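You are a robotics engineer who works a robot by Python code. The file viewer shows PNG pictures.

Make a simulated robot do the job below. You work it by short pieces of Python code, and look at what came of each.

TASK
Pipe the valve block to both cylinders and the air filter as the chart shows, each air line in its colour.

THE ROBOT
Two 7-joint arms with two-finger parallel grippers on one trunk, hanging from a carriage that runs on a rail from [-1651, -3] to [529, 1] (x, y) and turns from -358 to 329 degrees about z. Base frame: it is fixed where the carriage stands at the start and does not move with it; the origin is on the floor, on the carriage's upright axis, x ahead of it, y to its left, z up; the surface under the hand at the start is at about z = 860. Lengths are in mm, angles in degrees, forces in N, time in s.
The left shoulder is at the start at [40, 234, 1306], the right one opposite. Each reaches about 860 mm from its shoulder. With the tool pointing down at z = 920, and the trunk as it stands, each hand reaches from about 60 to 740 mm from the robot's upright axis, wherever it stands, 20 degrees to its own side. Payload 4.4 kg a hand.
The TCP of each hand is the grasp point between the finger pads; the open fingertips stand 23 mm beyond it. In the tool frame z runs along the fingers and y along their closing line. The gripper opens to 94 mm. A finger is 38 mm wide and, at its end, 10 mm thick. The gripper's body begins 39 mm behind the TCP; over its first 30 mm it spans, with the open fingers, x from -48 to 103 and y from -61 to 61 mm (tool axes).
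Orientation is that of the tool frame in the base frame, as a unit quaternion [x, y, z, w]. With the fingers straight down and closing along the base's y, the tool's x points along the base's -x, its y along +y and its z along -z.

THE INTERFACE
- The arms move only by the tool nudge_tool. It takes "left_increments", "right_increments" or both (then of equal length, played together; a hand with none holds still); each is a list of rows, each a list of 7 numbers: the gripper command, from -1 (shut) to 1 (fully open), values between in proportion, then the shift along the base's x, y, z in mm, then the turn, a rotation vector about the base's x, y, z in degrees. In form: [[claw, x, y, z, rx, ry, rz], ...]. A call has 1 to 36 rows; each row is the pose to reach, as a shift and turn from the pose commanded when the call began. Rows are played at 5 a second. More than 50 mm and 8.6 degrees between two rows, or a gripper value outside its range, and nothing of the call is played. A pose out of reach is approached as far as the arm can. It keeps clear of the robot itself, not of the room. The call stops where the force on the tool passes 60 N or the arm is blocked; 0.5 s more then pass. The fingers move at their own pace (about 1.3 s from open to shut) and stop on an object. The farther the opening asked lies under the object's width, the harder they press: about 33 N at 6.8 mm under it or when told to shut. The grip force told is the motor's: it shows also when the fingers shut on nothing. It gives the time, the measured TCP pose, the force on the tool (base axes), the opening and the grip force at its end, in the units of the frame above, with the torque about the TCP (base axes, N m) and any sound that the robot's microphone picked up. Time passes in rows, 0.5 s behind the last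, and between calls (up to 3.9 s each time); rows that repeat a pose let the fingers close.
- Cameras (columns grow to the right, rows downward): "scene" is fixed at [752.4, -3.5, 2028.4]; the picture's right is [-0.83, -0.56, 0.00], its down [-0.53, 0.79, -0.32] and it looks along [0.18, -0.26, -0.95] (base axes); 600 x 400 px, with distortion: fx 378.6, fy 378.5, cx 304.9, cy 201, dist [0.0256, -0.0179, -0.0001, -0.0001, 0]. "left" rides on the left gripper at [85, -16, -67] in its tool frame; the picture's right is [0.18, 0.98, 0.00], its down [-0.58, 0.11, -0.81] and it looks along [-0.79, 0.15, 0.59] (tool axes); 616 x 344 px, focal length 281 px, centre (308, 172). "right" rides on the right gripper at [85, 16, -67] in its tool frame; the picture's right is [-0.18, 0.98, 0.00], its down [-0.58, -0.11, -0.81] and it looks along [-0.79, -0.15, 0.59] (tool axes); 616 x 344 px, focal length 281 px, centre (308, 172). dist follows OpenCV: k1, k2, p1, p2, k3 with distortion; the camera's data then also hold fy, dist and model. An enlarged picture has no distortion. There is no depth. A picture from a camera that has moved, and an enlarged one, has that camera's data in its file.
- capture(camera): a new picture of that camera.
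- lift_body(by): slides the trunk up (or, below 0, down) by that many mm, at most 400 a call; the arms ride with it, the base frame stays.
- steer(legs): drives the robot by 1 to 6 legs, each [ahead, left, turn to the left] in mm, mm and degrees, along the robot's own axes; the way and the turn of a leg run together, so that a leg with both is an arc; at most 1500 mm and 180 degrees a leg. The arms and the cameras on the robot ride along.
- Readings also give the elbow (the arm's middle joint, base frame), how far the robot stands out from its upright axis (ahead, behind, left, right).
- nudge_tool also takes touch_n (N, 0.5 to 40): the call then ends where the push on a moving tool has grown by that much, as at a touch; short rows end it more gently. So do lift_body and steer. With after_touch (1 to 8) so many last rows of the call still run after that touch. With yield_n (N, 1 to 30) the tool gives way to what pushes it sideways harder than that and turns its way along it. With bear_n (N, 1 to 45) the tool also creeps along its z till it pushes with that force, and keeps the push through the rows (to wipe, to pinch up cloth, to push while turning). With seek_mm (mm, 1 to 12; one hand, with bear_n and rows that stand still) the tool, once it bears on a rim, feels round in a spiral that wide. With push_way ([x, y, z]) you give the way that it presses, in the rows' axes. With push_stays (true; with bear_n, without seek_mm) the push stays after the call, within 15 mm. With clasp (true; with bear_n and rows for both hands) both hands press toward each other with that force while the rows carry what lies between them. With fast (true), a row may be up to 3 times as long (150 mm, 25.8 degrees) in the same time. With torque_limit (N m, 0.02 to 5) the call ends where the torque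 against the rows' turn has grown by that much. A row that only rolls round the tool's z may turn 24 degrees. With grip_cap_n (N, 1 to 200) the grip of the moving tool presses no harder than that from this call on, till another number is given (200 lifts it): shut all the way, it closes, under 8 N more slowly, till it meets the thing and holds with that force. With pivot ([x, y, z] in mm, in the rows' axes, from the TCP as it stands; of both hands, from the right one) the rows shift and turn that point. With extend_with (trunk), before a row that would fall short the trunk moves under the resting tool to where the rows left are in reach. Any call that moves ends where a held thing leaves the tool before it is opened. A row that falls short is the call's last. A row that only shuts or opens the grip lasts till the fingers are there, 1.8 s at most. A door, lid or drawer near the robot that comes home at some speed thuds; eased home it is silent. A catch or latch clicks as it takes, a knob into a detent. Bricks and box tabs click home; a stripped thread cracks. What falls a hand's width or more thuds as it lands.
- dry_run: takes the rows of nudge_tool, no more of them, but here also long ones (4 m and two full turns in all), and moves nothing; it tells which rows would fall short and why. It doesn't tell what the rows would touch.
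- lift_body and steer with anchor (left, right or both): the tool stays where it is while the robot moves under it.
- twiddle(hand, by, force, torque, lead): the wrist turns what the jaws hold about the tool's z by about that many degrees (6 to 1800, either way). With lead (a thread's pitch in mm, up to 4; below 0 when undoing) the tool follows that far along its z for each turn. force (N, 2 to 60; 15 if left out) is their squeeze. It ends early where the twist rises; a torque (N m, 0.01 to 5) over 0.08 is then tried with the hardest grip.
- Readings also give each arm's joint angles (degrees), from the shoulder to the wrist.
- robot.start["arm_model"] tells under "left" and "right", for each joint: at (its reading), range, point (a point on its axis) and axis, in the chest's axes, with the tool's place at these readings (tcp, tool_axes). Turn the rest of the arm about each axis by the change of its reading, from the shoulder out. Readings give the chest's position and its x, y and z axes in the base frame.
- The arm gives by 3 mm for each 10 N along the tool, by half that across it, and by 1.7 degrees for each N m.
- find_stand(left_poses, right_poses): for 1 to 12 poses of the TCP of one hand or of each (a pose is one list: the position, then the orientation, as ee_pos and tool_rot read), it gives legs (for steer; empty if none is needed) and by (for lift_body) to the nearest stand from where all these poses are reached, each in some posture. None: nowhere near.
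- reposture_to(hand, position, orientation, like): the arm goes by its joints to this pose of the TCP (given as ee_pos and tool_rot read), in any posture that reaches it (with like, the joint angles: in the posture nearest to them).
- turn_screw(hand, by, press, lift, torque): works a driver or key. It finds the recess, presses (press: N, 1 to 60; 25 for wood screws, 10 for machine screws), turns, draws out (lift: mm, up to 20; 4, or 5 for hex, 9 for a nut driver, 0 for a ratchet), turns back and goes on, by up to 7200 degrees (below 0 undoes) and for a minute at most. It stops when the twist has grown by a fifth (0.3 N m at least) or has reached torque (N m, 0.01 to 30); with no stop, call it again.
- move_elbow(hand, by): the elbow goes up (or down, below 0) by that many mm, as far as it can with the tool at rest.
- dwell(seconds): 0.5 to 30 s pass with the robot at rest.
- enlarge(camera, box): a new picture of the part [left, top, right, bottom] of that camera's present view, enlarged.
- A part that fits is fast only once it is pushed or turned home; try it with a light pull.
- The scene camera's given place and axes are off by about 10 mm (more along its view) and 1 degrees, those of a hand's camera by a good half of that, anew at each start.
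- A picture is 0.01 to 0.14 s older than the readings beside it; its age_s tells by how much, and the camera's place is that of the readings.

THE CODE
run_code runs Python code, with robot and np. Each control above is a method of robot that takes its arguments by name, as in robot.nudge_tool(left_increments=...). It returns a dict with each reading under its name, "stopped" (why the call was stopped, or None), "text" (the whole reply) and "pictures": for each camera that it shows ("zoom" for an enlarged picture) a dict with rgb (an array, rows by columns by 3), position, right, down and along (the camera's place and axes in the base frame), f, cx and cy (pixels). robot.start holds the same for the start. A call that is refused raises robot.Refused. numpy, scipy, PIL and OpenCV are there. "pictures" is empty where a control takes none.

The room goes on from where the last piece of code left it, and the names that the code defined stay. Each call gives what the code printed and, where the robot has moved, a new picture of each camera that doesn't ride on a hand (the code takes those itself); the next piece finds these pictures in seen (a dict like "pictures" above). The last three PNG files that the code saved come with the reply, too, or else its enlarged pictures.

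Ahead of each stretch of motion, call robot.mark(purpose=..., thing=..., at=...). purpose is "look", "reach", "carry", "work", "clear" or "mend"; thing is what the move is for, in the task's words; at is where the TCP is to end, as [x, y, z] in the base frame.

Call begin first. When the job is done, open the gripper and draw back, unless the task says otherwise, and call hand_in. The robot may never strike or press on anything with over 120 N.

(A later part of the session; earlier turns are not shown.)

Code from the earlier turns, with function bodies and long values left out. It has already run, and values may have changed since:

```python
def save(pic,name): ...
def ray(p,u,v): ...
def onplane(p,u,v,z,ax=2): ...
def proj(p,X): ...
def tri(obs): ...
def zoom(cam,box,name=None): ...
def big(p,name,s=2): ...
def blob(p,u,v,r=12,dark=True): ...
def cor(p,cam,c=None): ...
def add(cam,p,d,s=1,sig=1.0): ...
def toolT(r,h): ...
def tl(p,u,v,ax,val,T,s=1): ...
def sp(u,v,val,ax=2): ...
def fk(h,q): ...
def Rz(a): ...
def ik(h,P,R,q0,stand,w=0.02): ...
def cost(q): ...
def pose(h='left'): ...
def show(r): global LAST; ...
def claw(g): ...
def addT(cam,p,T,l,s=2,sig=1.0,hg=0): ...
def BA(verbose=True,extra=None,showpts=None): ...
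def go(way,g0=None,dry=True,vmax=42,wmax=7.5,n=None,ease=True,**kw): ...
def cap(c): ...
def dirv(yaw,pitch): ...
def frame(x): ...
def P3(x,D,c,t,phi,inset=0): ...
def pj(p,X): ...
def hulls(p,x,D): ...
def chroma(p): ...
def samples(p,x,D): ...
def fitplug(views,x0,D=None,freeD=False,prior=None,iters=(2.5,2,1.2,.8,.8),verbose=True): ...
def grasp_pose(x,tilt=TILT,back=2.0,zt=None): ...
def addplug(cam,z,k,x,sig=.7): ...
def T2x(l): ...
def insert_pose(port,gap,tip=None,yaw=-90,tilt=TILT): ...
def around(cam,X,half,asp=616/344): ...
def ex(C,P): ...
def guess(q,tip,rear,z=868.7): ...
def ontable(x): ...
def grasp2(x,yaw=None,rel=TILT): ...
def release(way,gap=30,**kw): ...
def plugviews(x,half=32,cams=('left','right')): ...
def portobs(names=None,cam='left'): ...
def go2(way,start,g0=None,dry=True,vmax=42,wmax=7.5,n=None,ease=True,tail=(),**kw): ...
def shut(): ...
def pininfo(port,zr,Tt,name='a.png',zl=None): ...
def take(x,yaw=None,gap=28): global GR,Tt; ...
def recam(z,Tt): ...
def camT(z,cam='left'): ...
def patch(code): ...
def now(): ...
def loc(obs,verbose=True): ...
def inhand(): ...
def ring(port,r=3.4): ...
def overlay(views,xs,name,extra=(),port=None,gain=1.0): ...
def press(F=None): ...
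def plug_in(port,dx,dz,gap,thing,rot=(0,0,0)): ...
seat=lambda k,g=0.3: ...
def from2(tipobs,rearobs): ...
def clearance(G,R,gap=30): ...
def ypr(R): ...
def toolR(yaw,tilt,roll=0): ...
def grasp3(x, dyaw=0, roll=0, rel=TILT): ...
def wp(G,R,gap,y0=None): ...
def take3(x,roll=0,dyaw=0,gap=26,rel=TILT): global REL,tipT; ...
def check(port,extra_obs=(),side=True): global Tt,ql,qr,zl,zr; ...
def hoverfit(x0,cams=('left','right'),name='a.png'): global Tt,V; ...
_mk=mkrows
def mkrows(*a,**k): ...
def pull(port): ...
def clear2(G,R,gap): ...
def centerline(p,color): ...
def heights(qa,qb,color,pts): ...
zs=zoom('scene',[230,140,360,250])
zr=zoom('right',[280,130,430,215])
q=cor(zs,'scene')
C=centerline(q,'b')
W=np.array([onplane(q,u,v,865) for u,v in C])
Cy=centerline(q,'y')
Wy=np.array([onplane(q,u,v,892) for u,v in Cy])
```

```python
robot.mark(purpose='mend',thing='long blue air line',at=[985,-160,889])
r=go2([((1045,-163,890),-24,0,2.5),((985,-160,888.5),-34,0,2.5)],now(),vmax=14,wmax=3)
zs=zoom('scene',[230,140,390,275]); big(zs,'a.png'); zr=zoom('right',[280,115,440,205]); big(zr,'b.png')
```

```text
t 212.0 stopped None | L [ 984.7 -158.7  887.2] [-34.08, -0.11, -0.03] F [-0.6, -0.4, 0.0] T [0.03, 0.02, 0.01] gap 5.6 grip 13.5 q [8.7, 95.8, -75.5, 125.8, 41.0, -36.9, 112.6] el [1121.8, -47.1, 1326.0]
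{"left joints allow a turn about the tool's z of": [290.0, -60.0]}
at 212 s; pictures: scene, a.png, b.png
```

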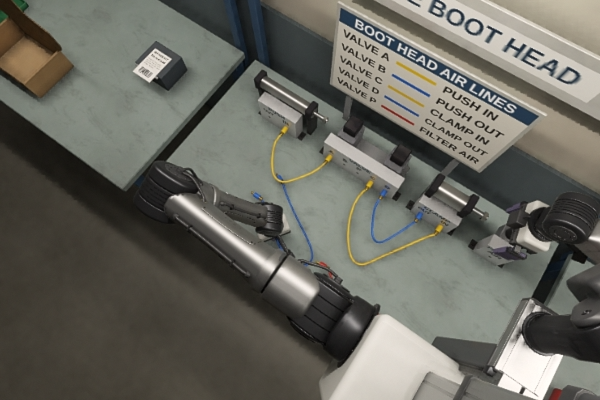

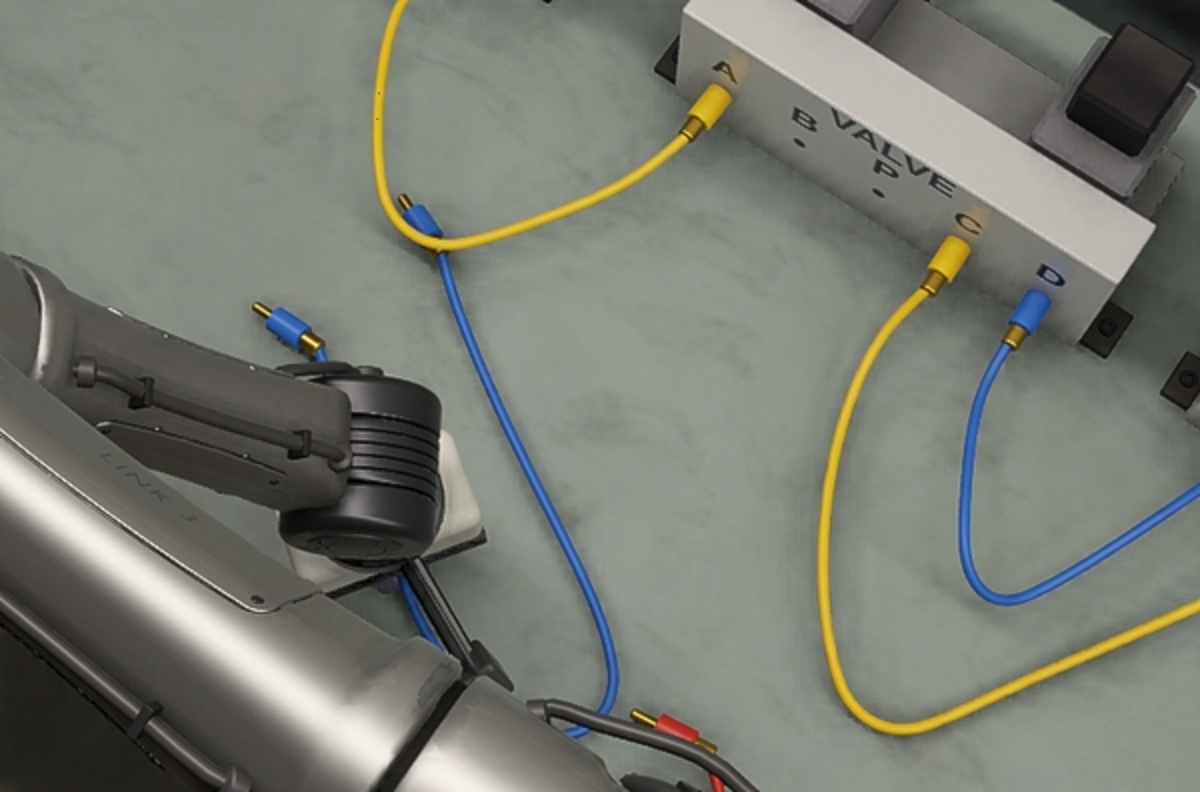

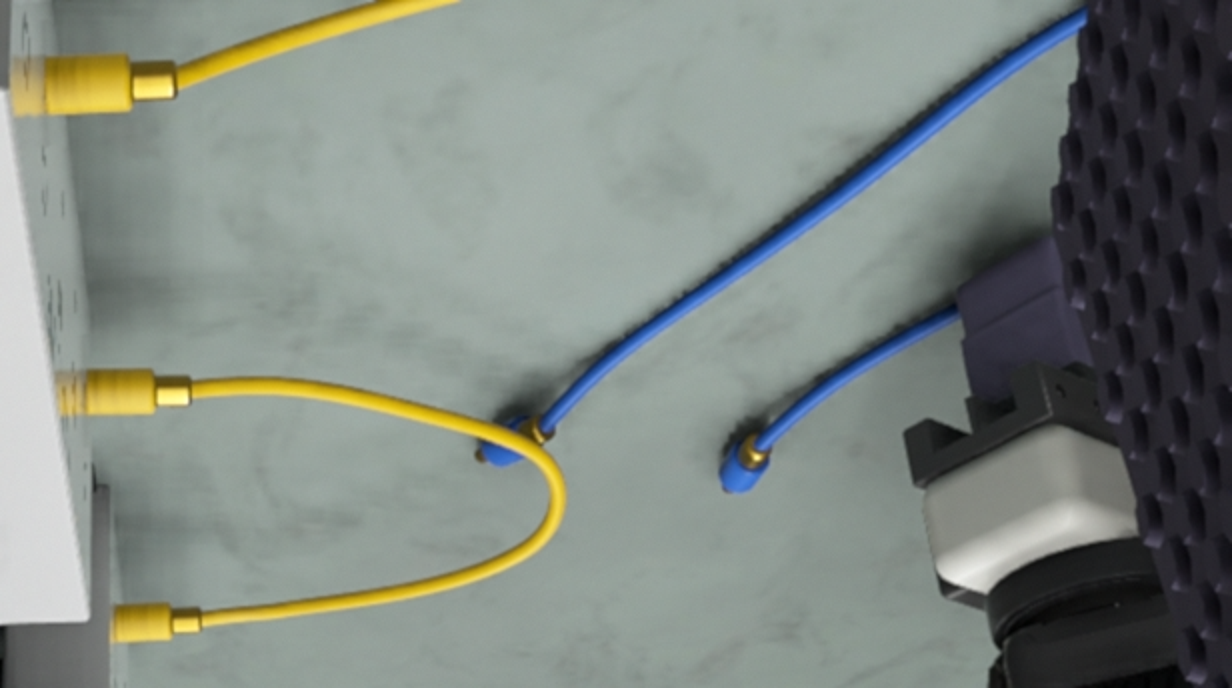

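```python
import inspect
sc=cap('scene'); l=cap('left'); r_=cap('right')
print(now()[0], ypr(now()[1]))
ps=cor(sc,'scene')
uv=np.array([proj(ps,X) for X in [(1300,-480,861),(1300,-60,861),(650,-480,861),(650,-60,861)]]); print(uv)
zs=zoom('scene',[uv[:,0].min(),uv[:,1].min(),uv[:,0].max(),uv[:,1].max()]); big(zs,'a.png',2)
big(l,'b.png'); big(r_,'c.png')
```

```text
[ 984.4 -158.2  885.5] (-34.12321049846085, -0.09565869581811583, -0.06850743885365554)
[[257.2 111.4]
 [178.9 204.6]
 [417.5 213.5]
 [346.  325.6]]
at 212 s; pictures: a.png, b.png, c.png
```

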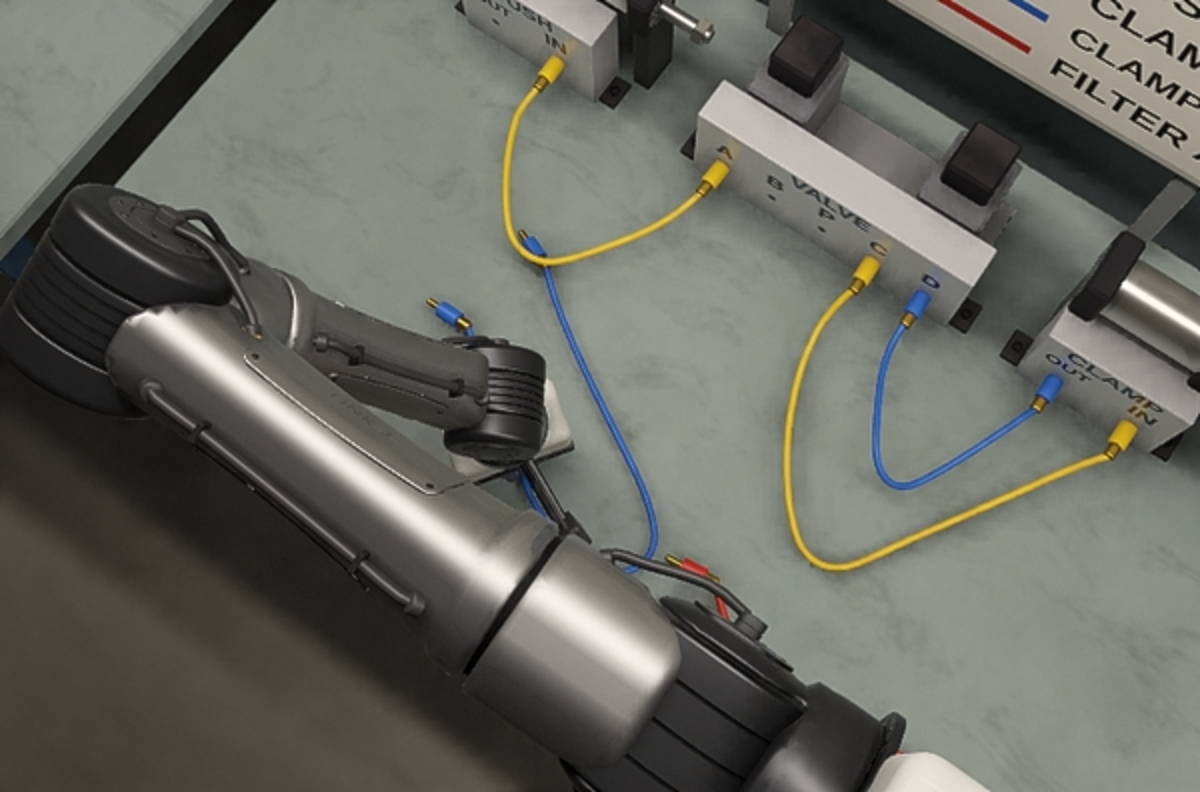

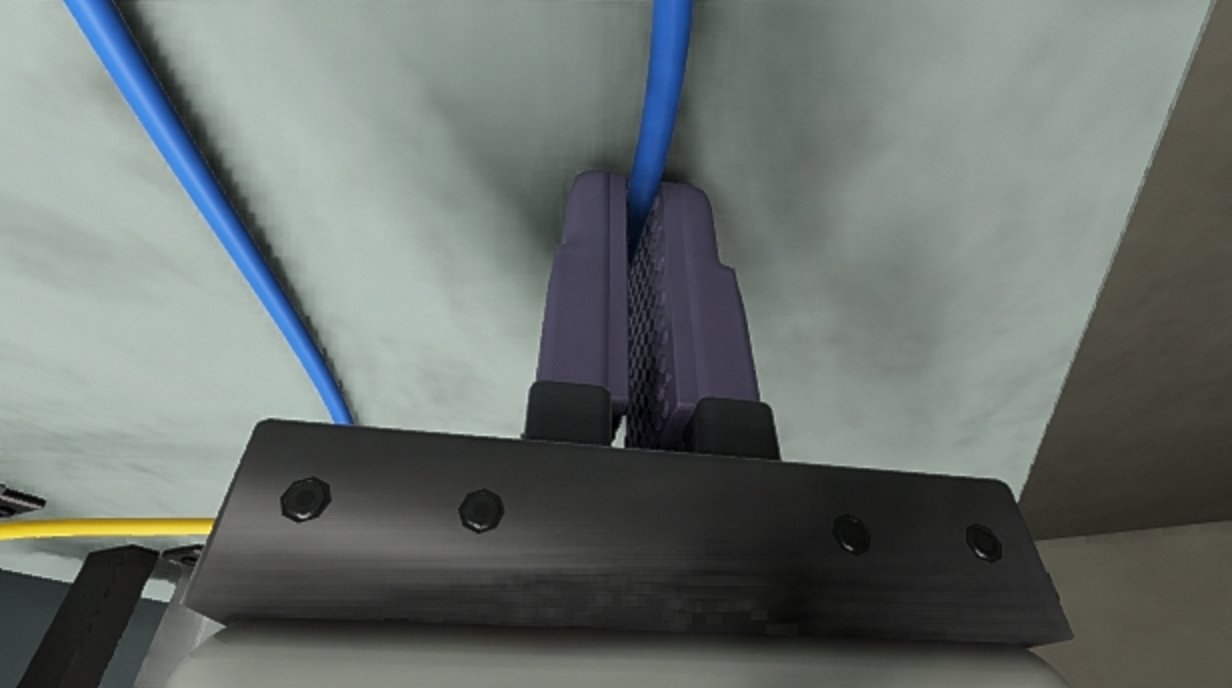

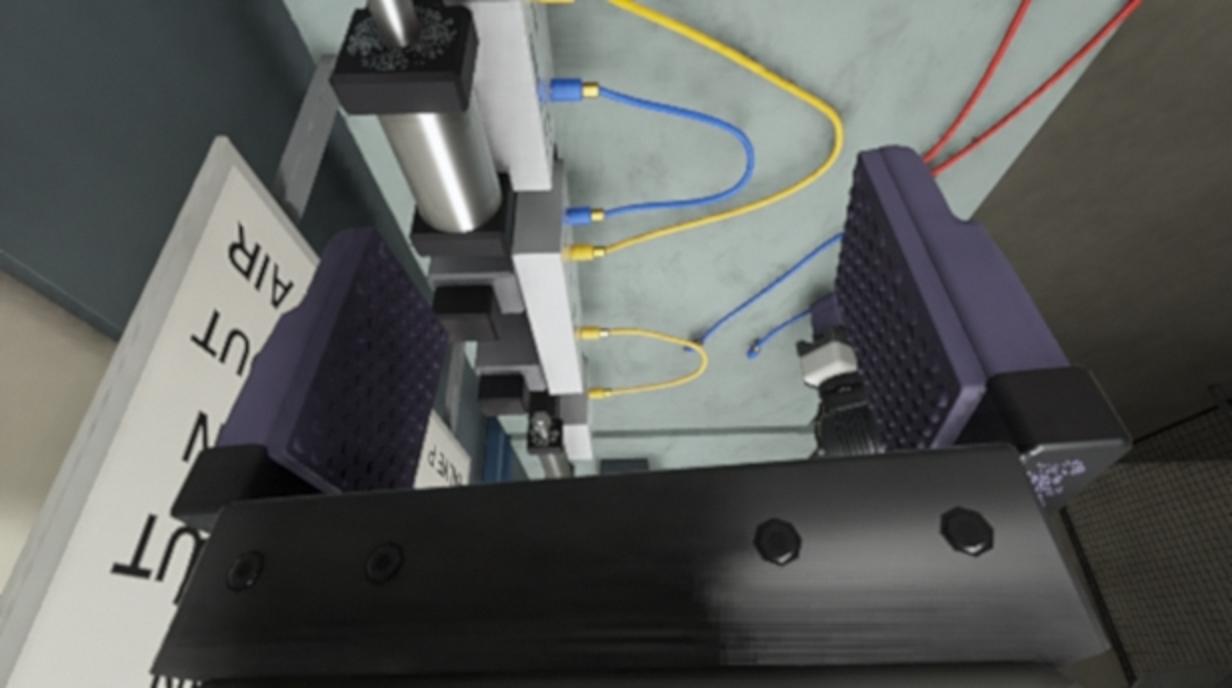

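```python
z1=around('scene',[1085,-290,868],80); big(z1,'a.png')
z2=around('right',[1085,-290,868],90); big(z2,'b.png')
q=cor(zs,'scene')
for name,pts in [('blue1',[(530,242),(548,275),(570,345),(600,410),(635,470),(655,525),(650,555),(632,572)]),('blue2',[(447,312),(520,480),(550,520)]),('red',[(670,558),(710,575)])]:
    print(name,[np.round(onplane(q,u/2-.25,v/2-.25,865)[:2]).tolist() for u,v in pts])
```

```text
blue1 [[1092.0, -325.0], [1060.0, -309.0], [1006.0, -267.0], [950.0, -234.0], [895.0, -209.0], [854.0, -180.0], [843.0, -156.0], [847.0, -136.0]]
blue2 [[1113.0, -229.0], [970.0, -145.0], [929.0, -132.0]]
red [[828.0, -164.0], [793.0, -172.0]]
at 212 s; pictures: a.png, b.png
```

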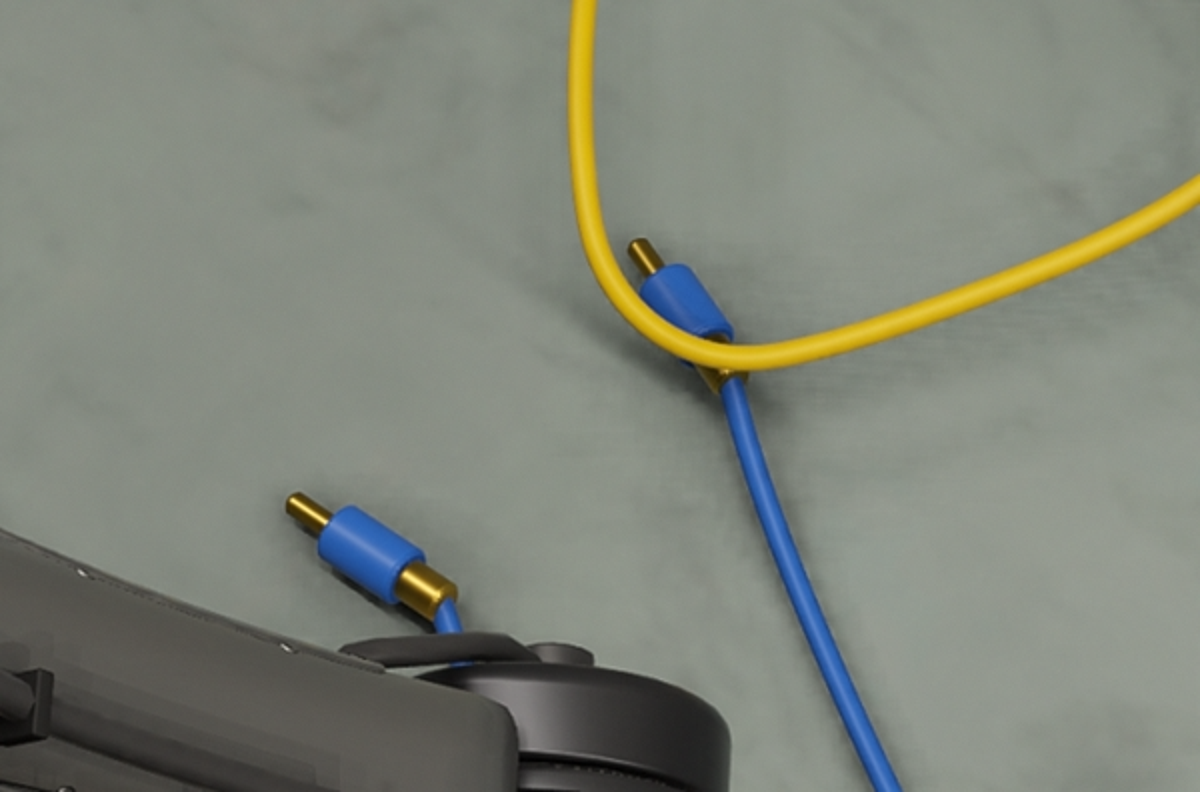

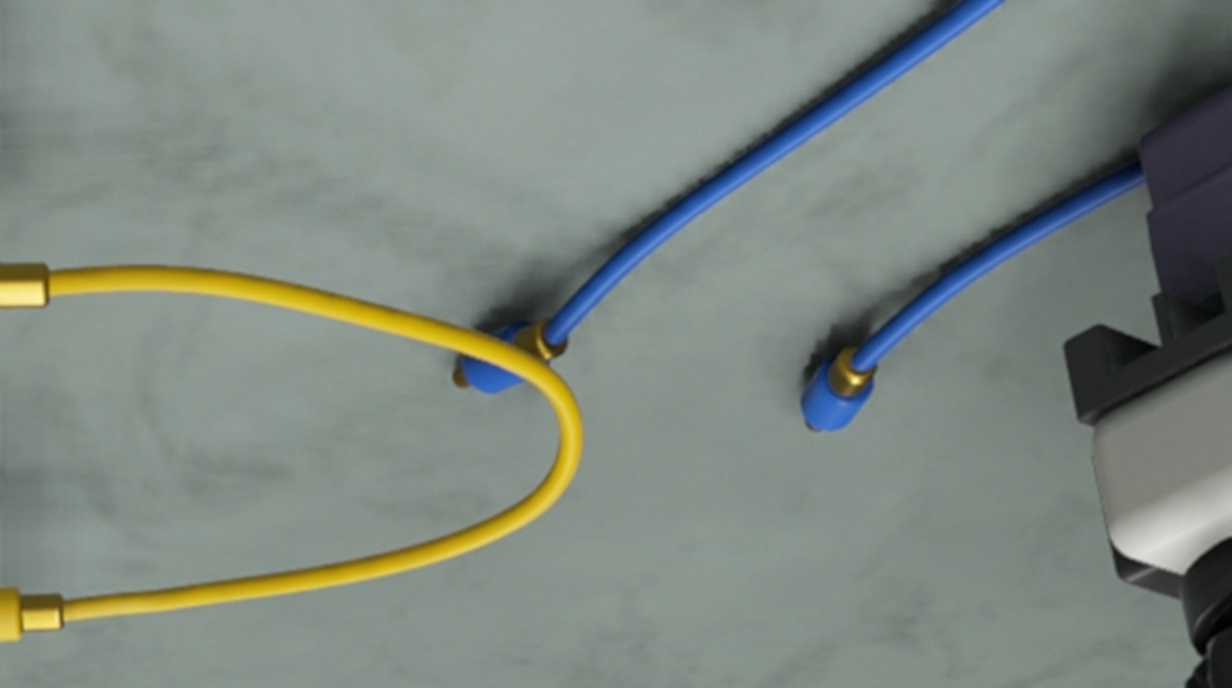

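```python
Tn=now(); 
robot.mark(purpose='mend',thing='long blue air line',at=[945,-105,888])
g=claw(2.5)
rows=[[g,float(-39*s),float(53*s),float(2*min(1,2*s)),0,0,0] for s in (0.08,0.22,0.4,0.6,0.78,0.92,1.0)]
print(robot.dry_run(left_increments=rows)['text'][:200])
r=show(robot.nudge_tool(left_increments=rows))
z1=around('scene',[1000,-250,868],170); big(z1,'a.png')
z2=around('right',[1050,-270,868],110); big(z2,'b.png')
```

```text
every row is in reach
t 213.9 stopped None | L [ 945.4 -105.9  890. ] [-34.08, -0.03, 0.11] F [0.2, -0.5, 0.2] T [-0.03, -0.01, -0.01] gap 5.6 grip 12.4 q [6.2, 95.5, -82.3, 133.4, 22.2, -39.9, 129.3] el [1119.7, -40.8, 1321.4]
{"left joints allow a turn about the tool's z of": [310.0, -40.0]}
at 214 s; pictures: scene, a.png, b.png
```

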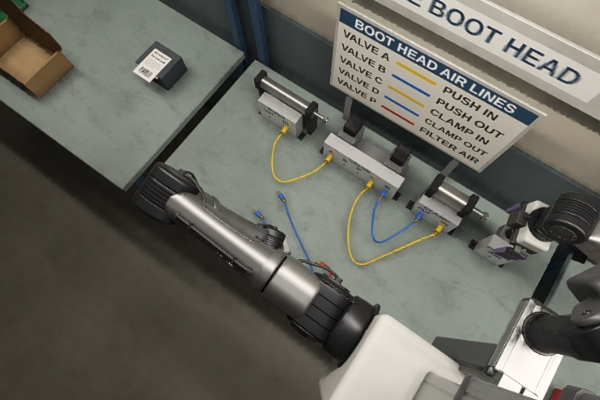

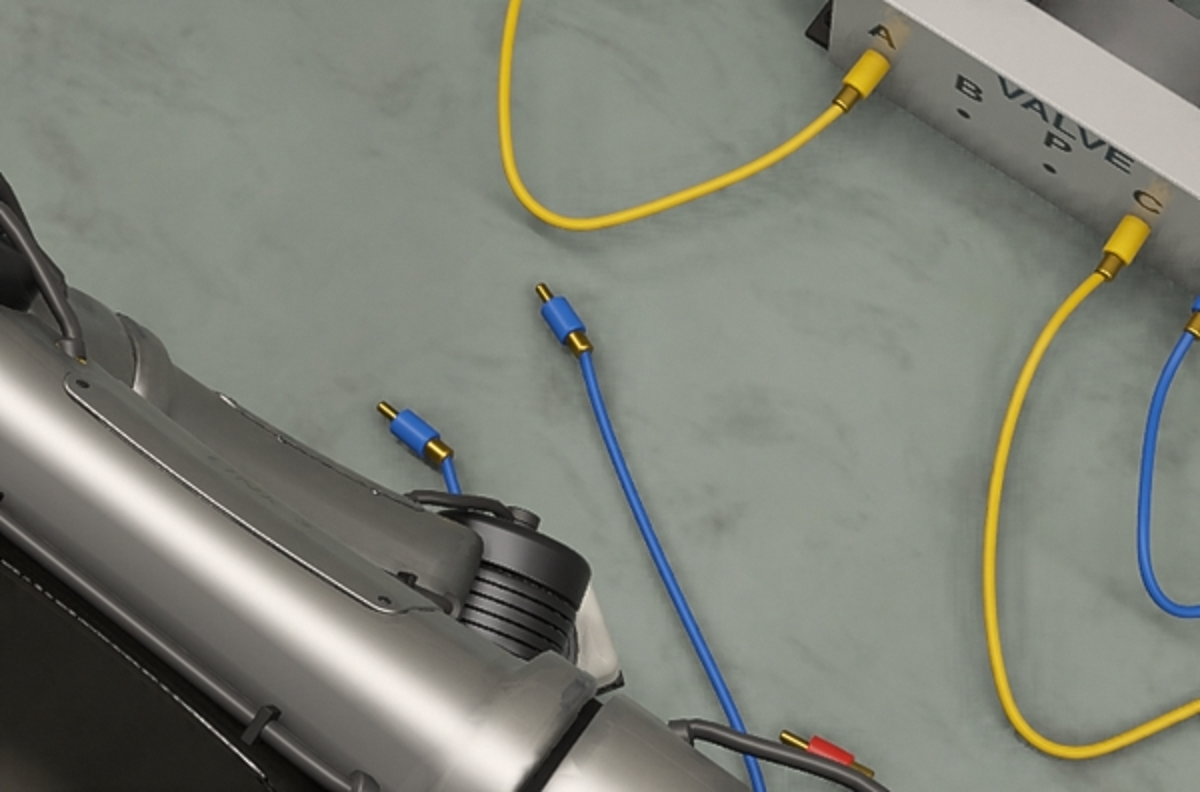

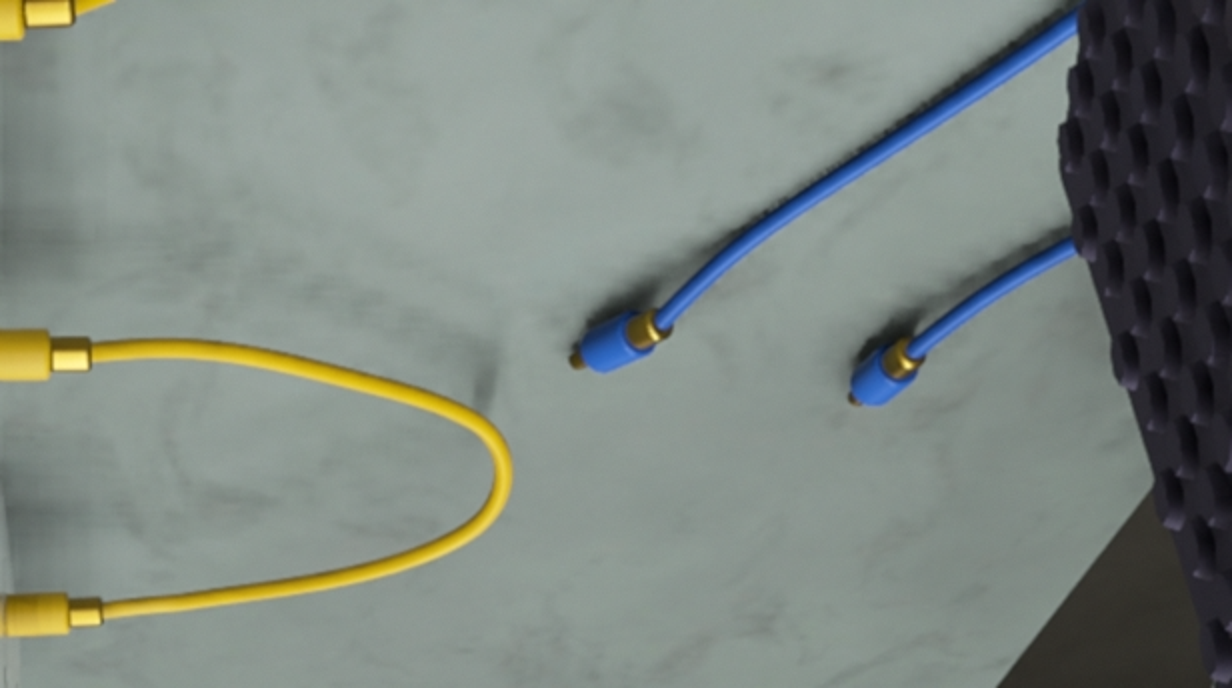

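```python
xa=from2([(z1,'scene',541,286),(z2,'right',574,364)],[(z1,'scene',585,350),(z2,'right',658,320)]); print(xa.round(1))
xb=from2([(z1,'scene',380,405),(z2,'right',852,402)],[(z1,'scene',447,458),(z2,'right',912,352)]); print(xb.round(1))
za=around('scene',xa[:3]-dirv(xa[3],xa[4])*24,35); zb=around('right',xa[:3]-dirv(xa[3],xa[4])*24,45)
Va=[cor(za,'scene'),cor(zb,'right')]
x1=fitplug(Va,xa,prior=ontable,iters=(5,4,3,2,1.2,.8)); overlay(Va,[x1],'a.png')
G,R=grasp3(x1); print(G,ypr(R),clear2(G,R,26))
```

```text
len 46.0 [0.53, 0.53] [0.28, 0.28]
[1063.3 -281.8  864.   -23.2  -12. ]
len 48.3 [0.95, 0.95] [0.11, 0.11]
[1092.5 -183.9  864.4   -5.7  -10.9]
plug [1063.3 -280.9  863.3  -23.1  -14.2] n [39, 32] rms 1.34 sleeve z 869.3 
[1032.  -267.5  891.5] (-23.103574010755597, -3.153540126539943, 1.5902773407317584e-15) (149.5, 6.3)
at 214 s; pictures: a.png
```

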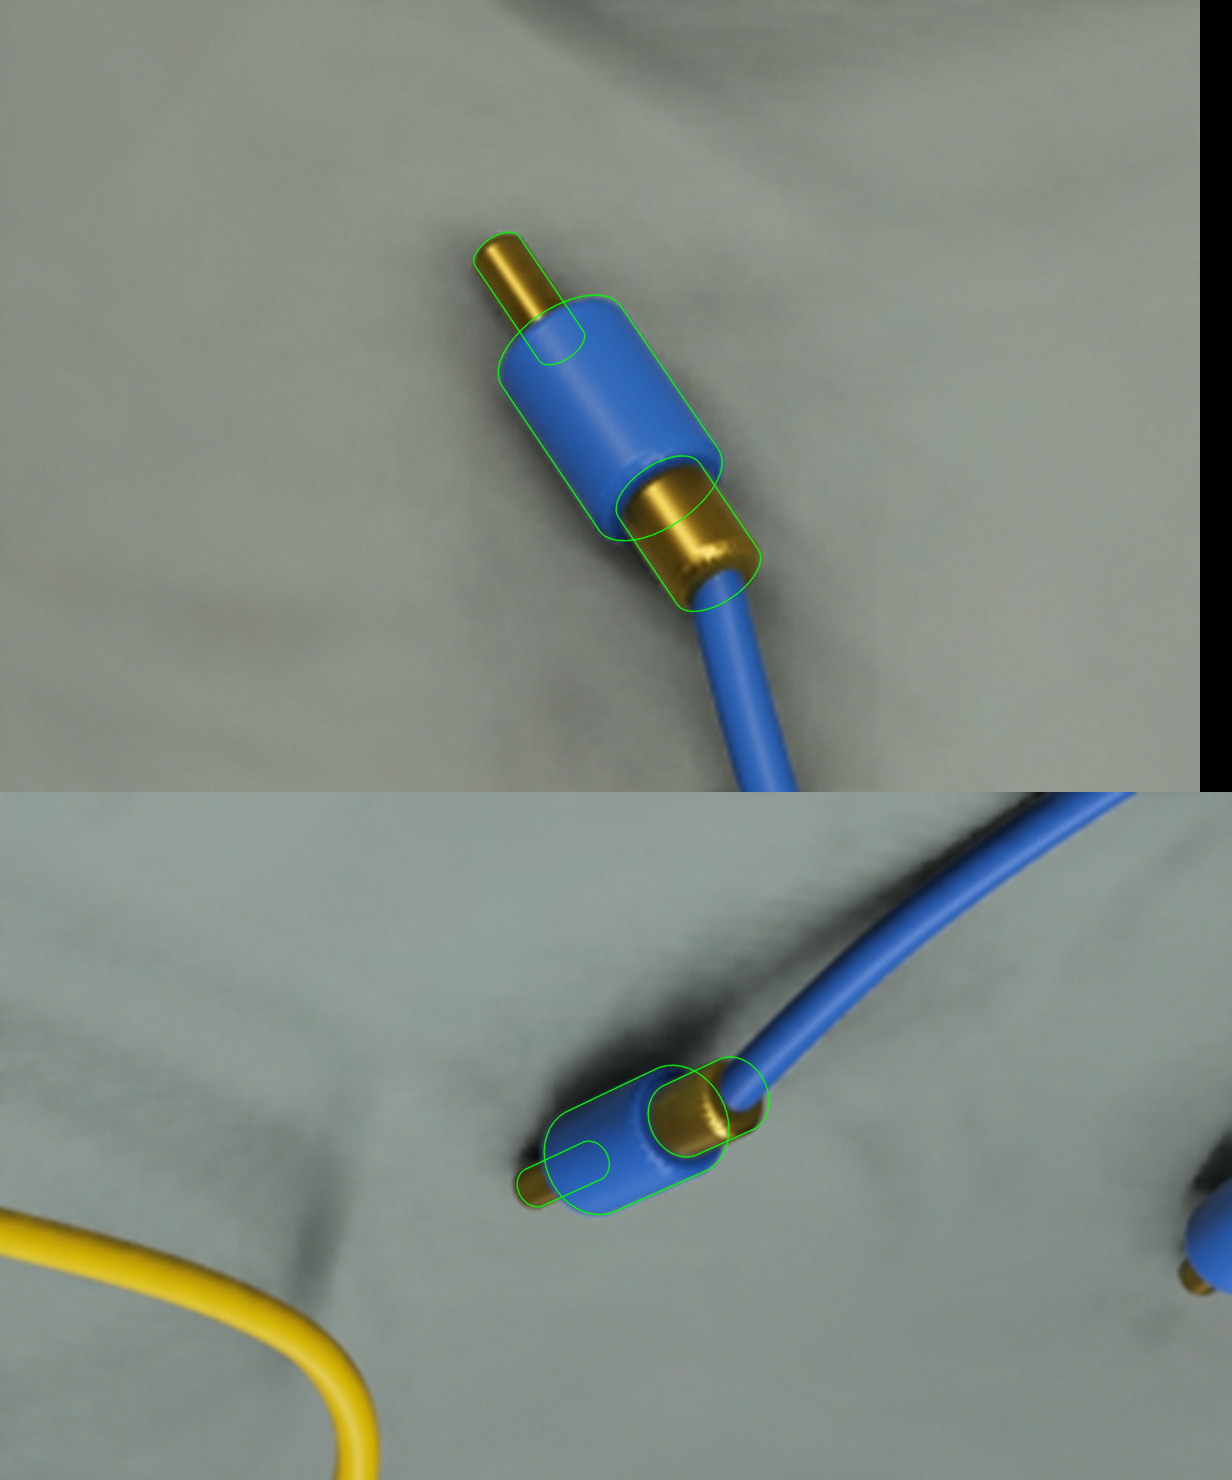

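```python
H=G-R[:,2]*42
robot.mark(purpose='reach',thing='long blue air line, first plug',at=G.tolist())
r=release([([950,-113,925],-33,0,30),([1000,-205,945],-27,-2,30),wp(H,R,30)])
x1=hoverfit(x1)
```

```text
t 216.7 stopped None | L [1034.8 -265.7  932.1] [-22.84, -3.44, 0.24] F [0.3, -0.5, 0.4] T [-0.01, -0.01, 0.02] gap 29.6 grip 0.1 q [10.0, 95.1, -56.1, 113.7, 78.0, -46.3, 91.1] el [1121.6, -51.2, 1327.2]
{"left joints allow a turn about the tool's z of": [260.0, -80.0]}
ports []
loc [0.0, 0.0, 0.0, 0.0, 0.0, 0.0] res [] true TCP [1035.5 -266.9  931.7]
plug [1063.  -279.8  864.9  -24.2  -14.1] n [35] rms 0.55 sleeve z 870.8
at 217 s; pictures: scene, a.png
```

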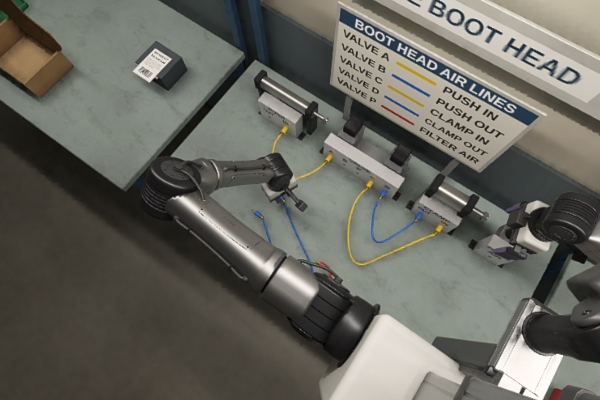

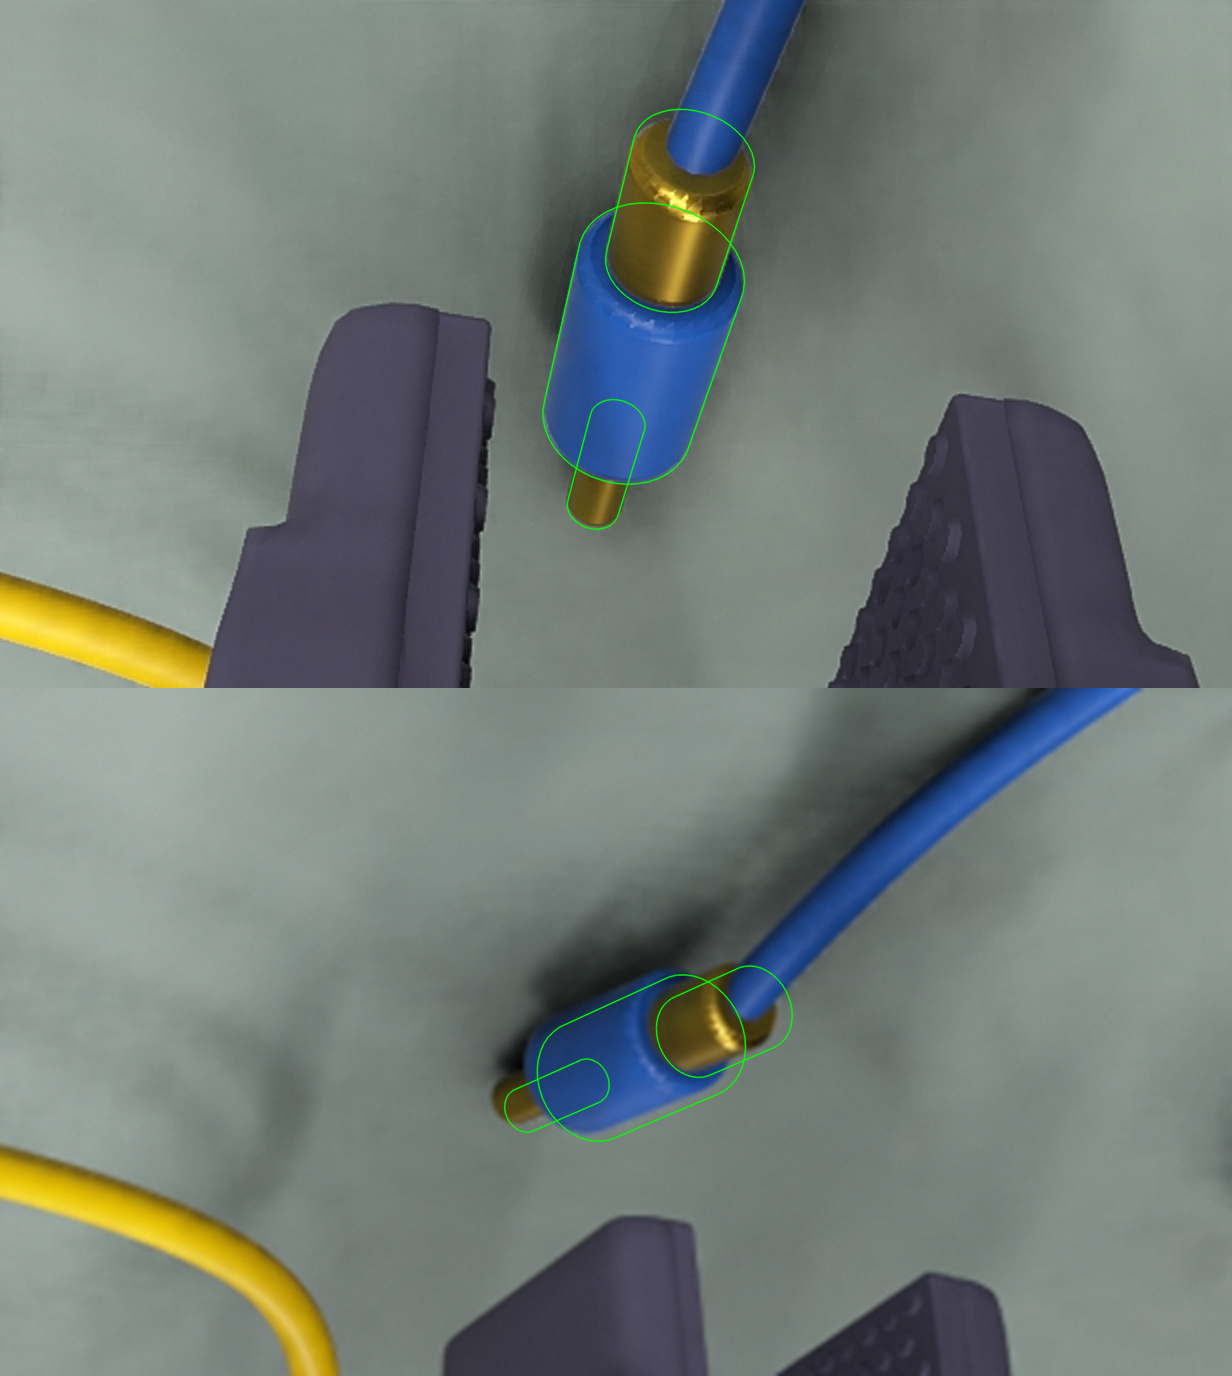

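```python
ok=take3(x1); print(ok)
big(cap('left'),'b.png')
z1=around('scene',[960,-250,868],190); big(z1,'a.png')
```

```text
grasp [1031.9 -265.8  893. ] [-24.2  -3.1   0. ] (150.9, 7.9) tipT [-35.6   0.   26.3]
t 219.0 stopped None | L [1030.9 -266.2  894.3] [-24.01, -3.06, 0.05] F [0.4, -0.7, -0.3] T [-0.02, 0.02, -0.04] gap 26.0 grip 0.0 q [8.8, 90.0, -57.0, 110.0, 73.4, -45.4, 91.6] el [1121.4, -59.3, 1291.8]
{"left joints allow a turn about the tool's z of": [260.0, -80.0]}
t 220.0 stopped None | L [1031.  -266.3  894.3] [-24.01, -3.03, -0.06] F [-1.0, 1.0, 0.0] T [-0.05, 0.01, 0.06] gap 13.7 grip 33.2 q [8.8, 90.0, -57.0, 110.0, 73.4, -45.4, 91.6] el [1121.4, -59.3, 1291.8]
{"left joints allow a turn about the tool's z of": [260.0, -80.0]}
True
at 220 s; pictures: scene, b.png, a.png
```

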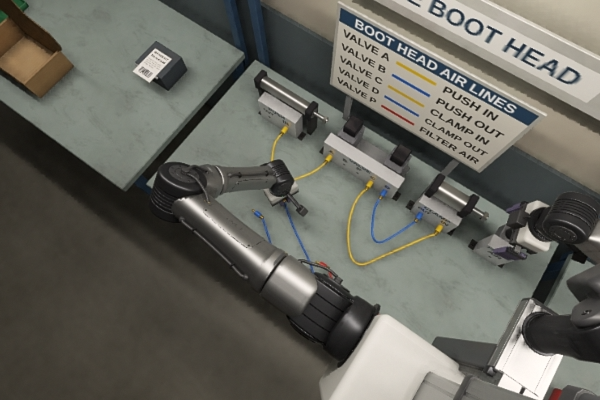

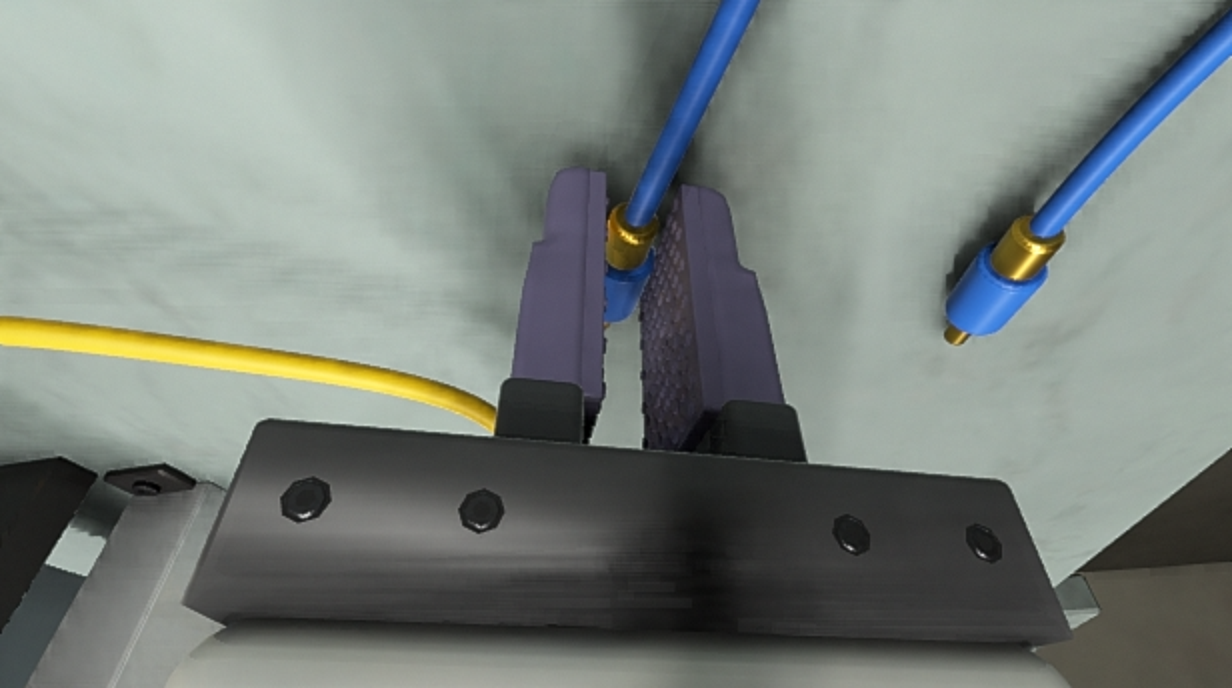

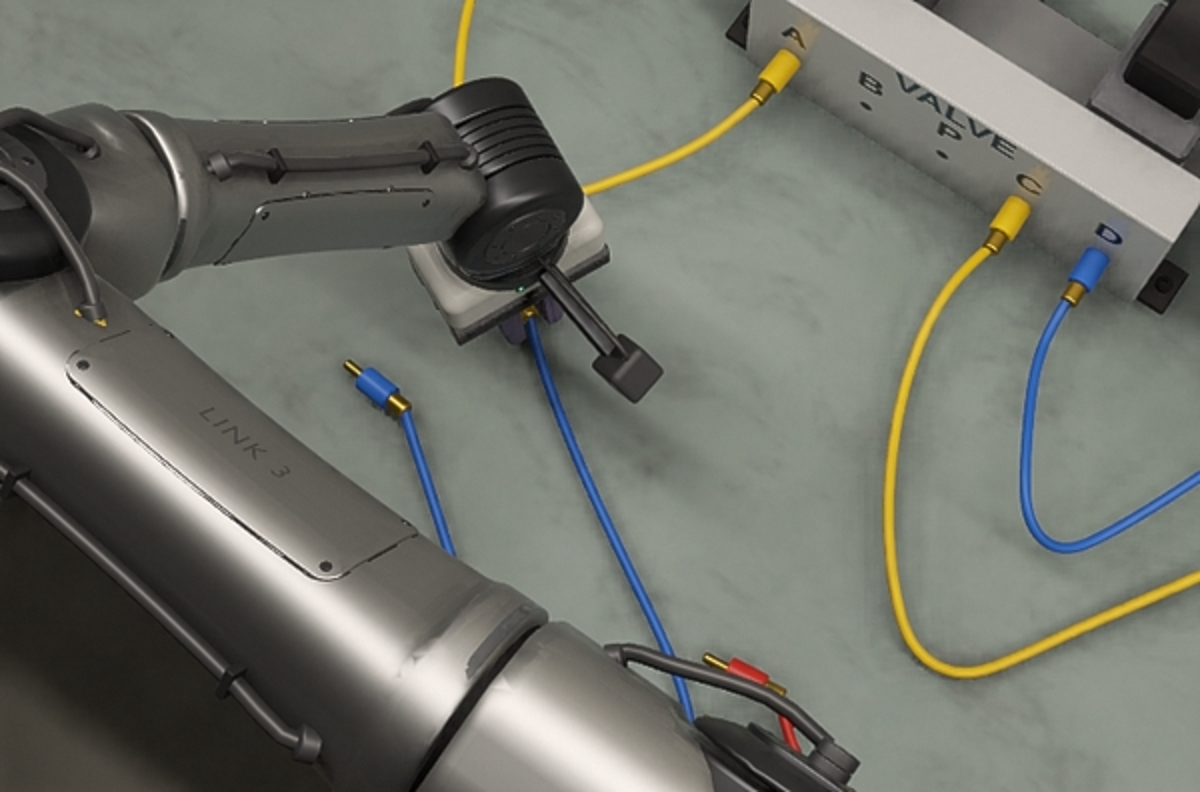

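```python
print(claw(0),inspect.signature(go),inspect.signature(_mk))
Pi=insert_pose('B',9); print(Pi)
robot.mark(purpose='carry',thing='long blue air line to valve B',at=Pi.tolist())
r=go([([1018,-270,908],-30,0,0),([965,-312,916],-60,7,0),([936,-375,920],-85,11,0),(Pi,-90,11,0)],g0=0,vmax=26)
x0=check('B')
z1=around('scene',[1000,-280,868],200); big(z1,'b.png')
```

```text
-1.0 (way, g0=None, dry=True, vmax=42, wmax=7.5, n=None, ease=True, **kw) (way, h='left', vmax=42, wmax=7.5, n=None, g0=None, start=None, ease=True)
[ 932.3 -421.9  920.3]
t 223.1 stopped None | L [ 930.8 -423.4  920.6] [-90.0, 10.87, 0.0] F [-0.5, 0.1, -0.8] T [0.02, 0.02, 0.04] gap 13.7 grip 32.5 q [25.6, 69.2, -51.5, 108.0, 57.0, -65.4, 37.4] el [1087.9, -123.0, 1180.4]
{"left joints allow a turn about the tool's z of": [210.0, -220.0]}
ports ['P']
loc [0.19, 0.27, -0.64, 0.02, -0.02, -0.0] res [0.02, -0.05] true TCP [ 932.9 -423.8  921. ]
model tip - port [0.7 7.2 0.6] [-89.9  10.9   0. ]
at 223 s; pictures: scene, a.png, b.png
```

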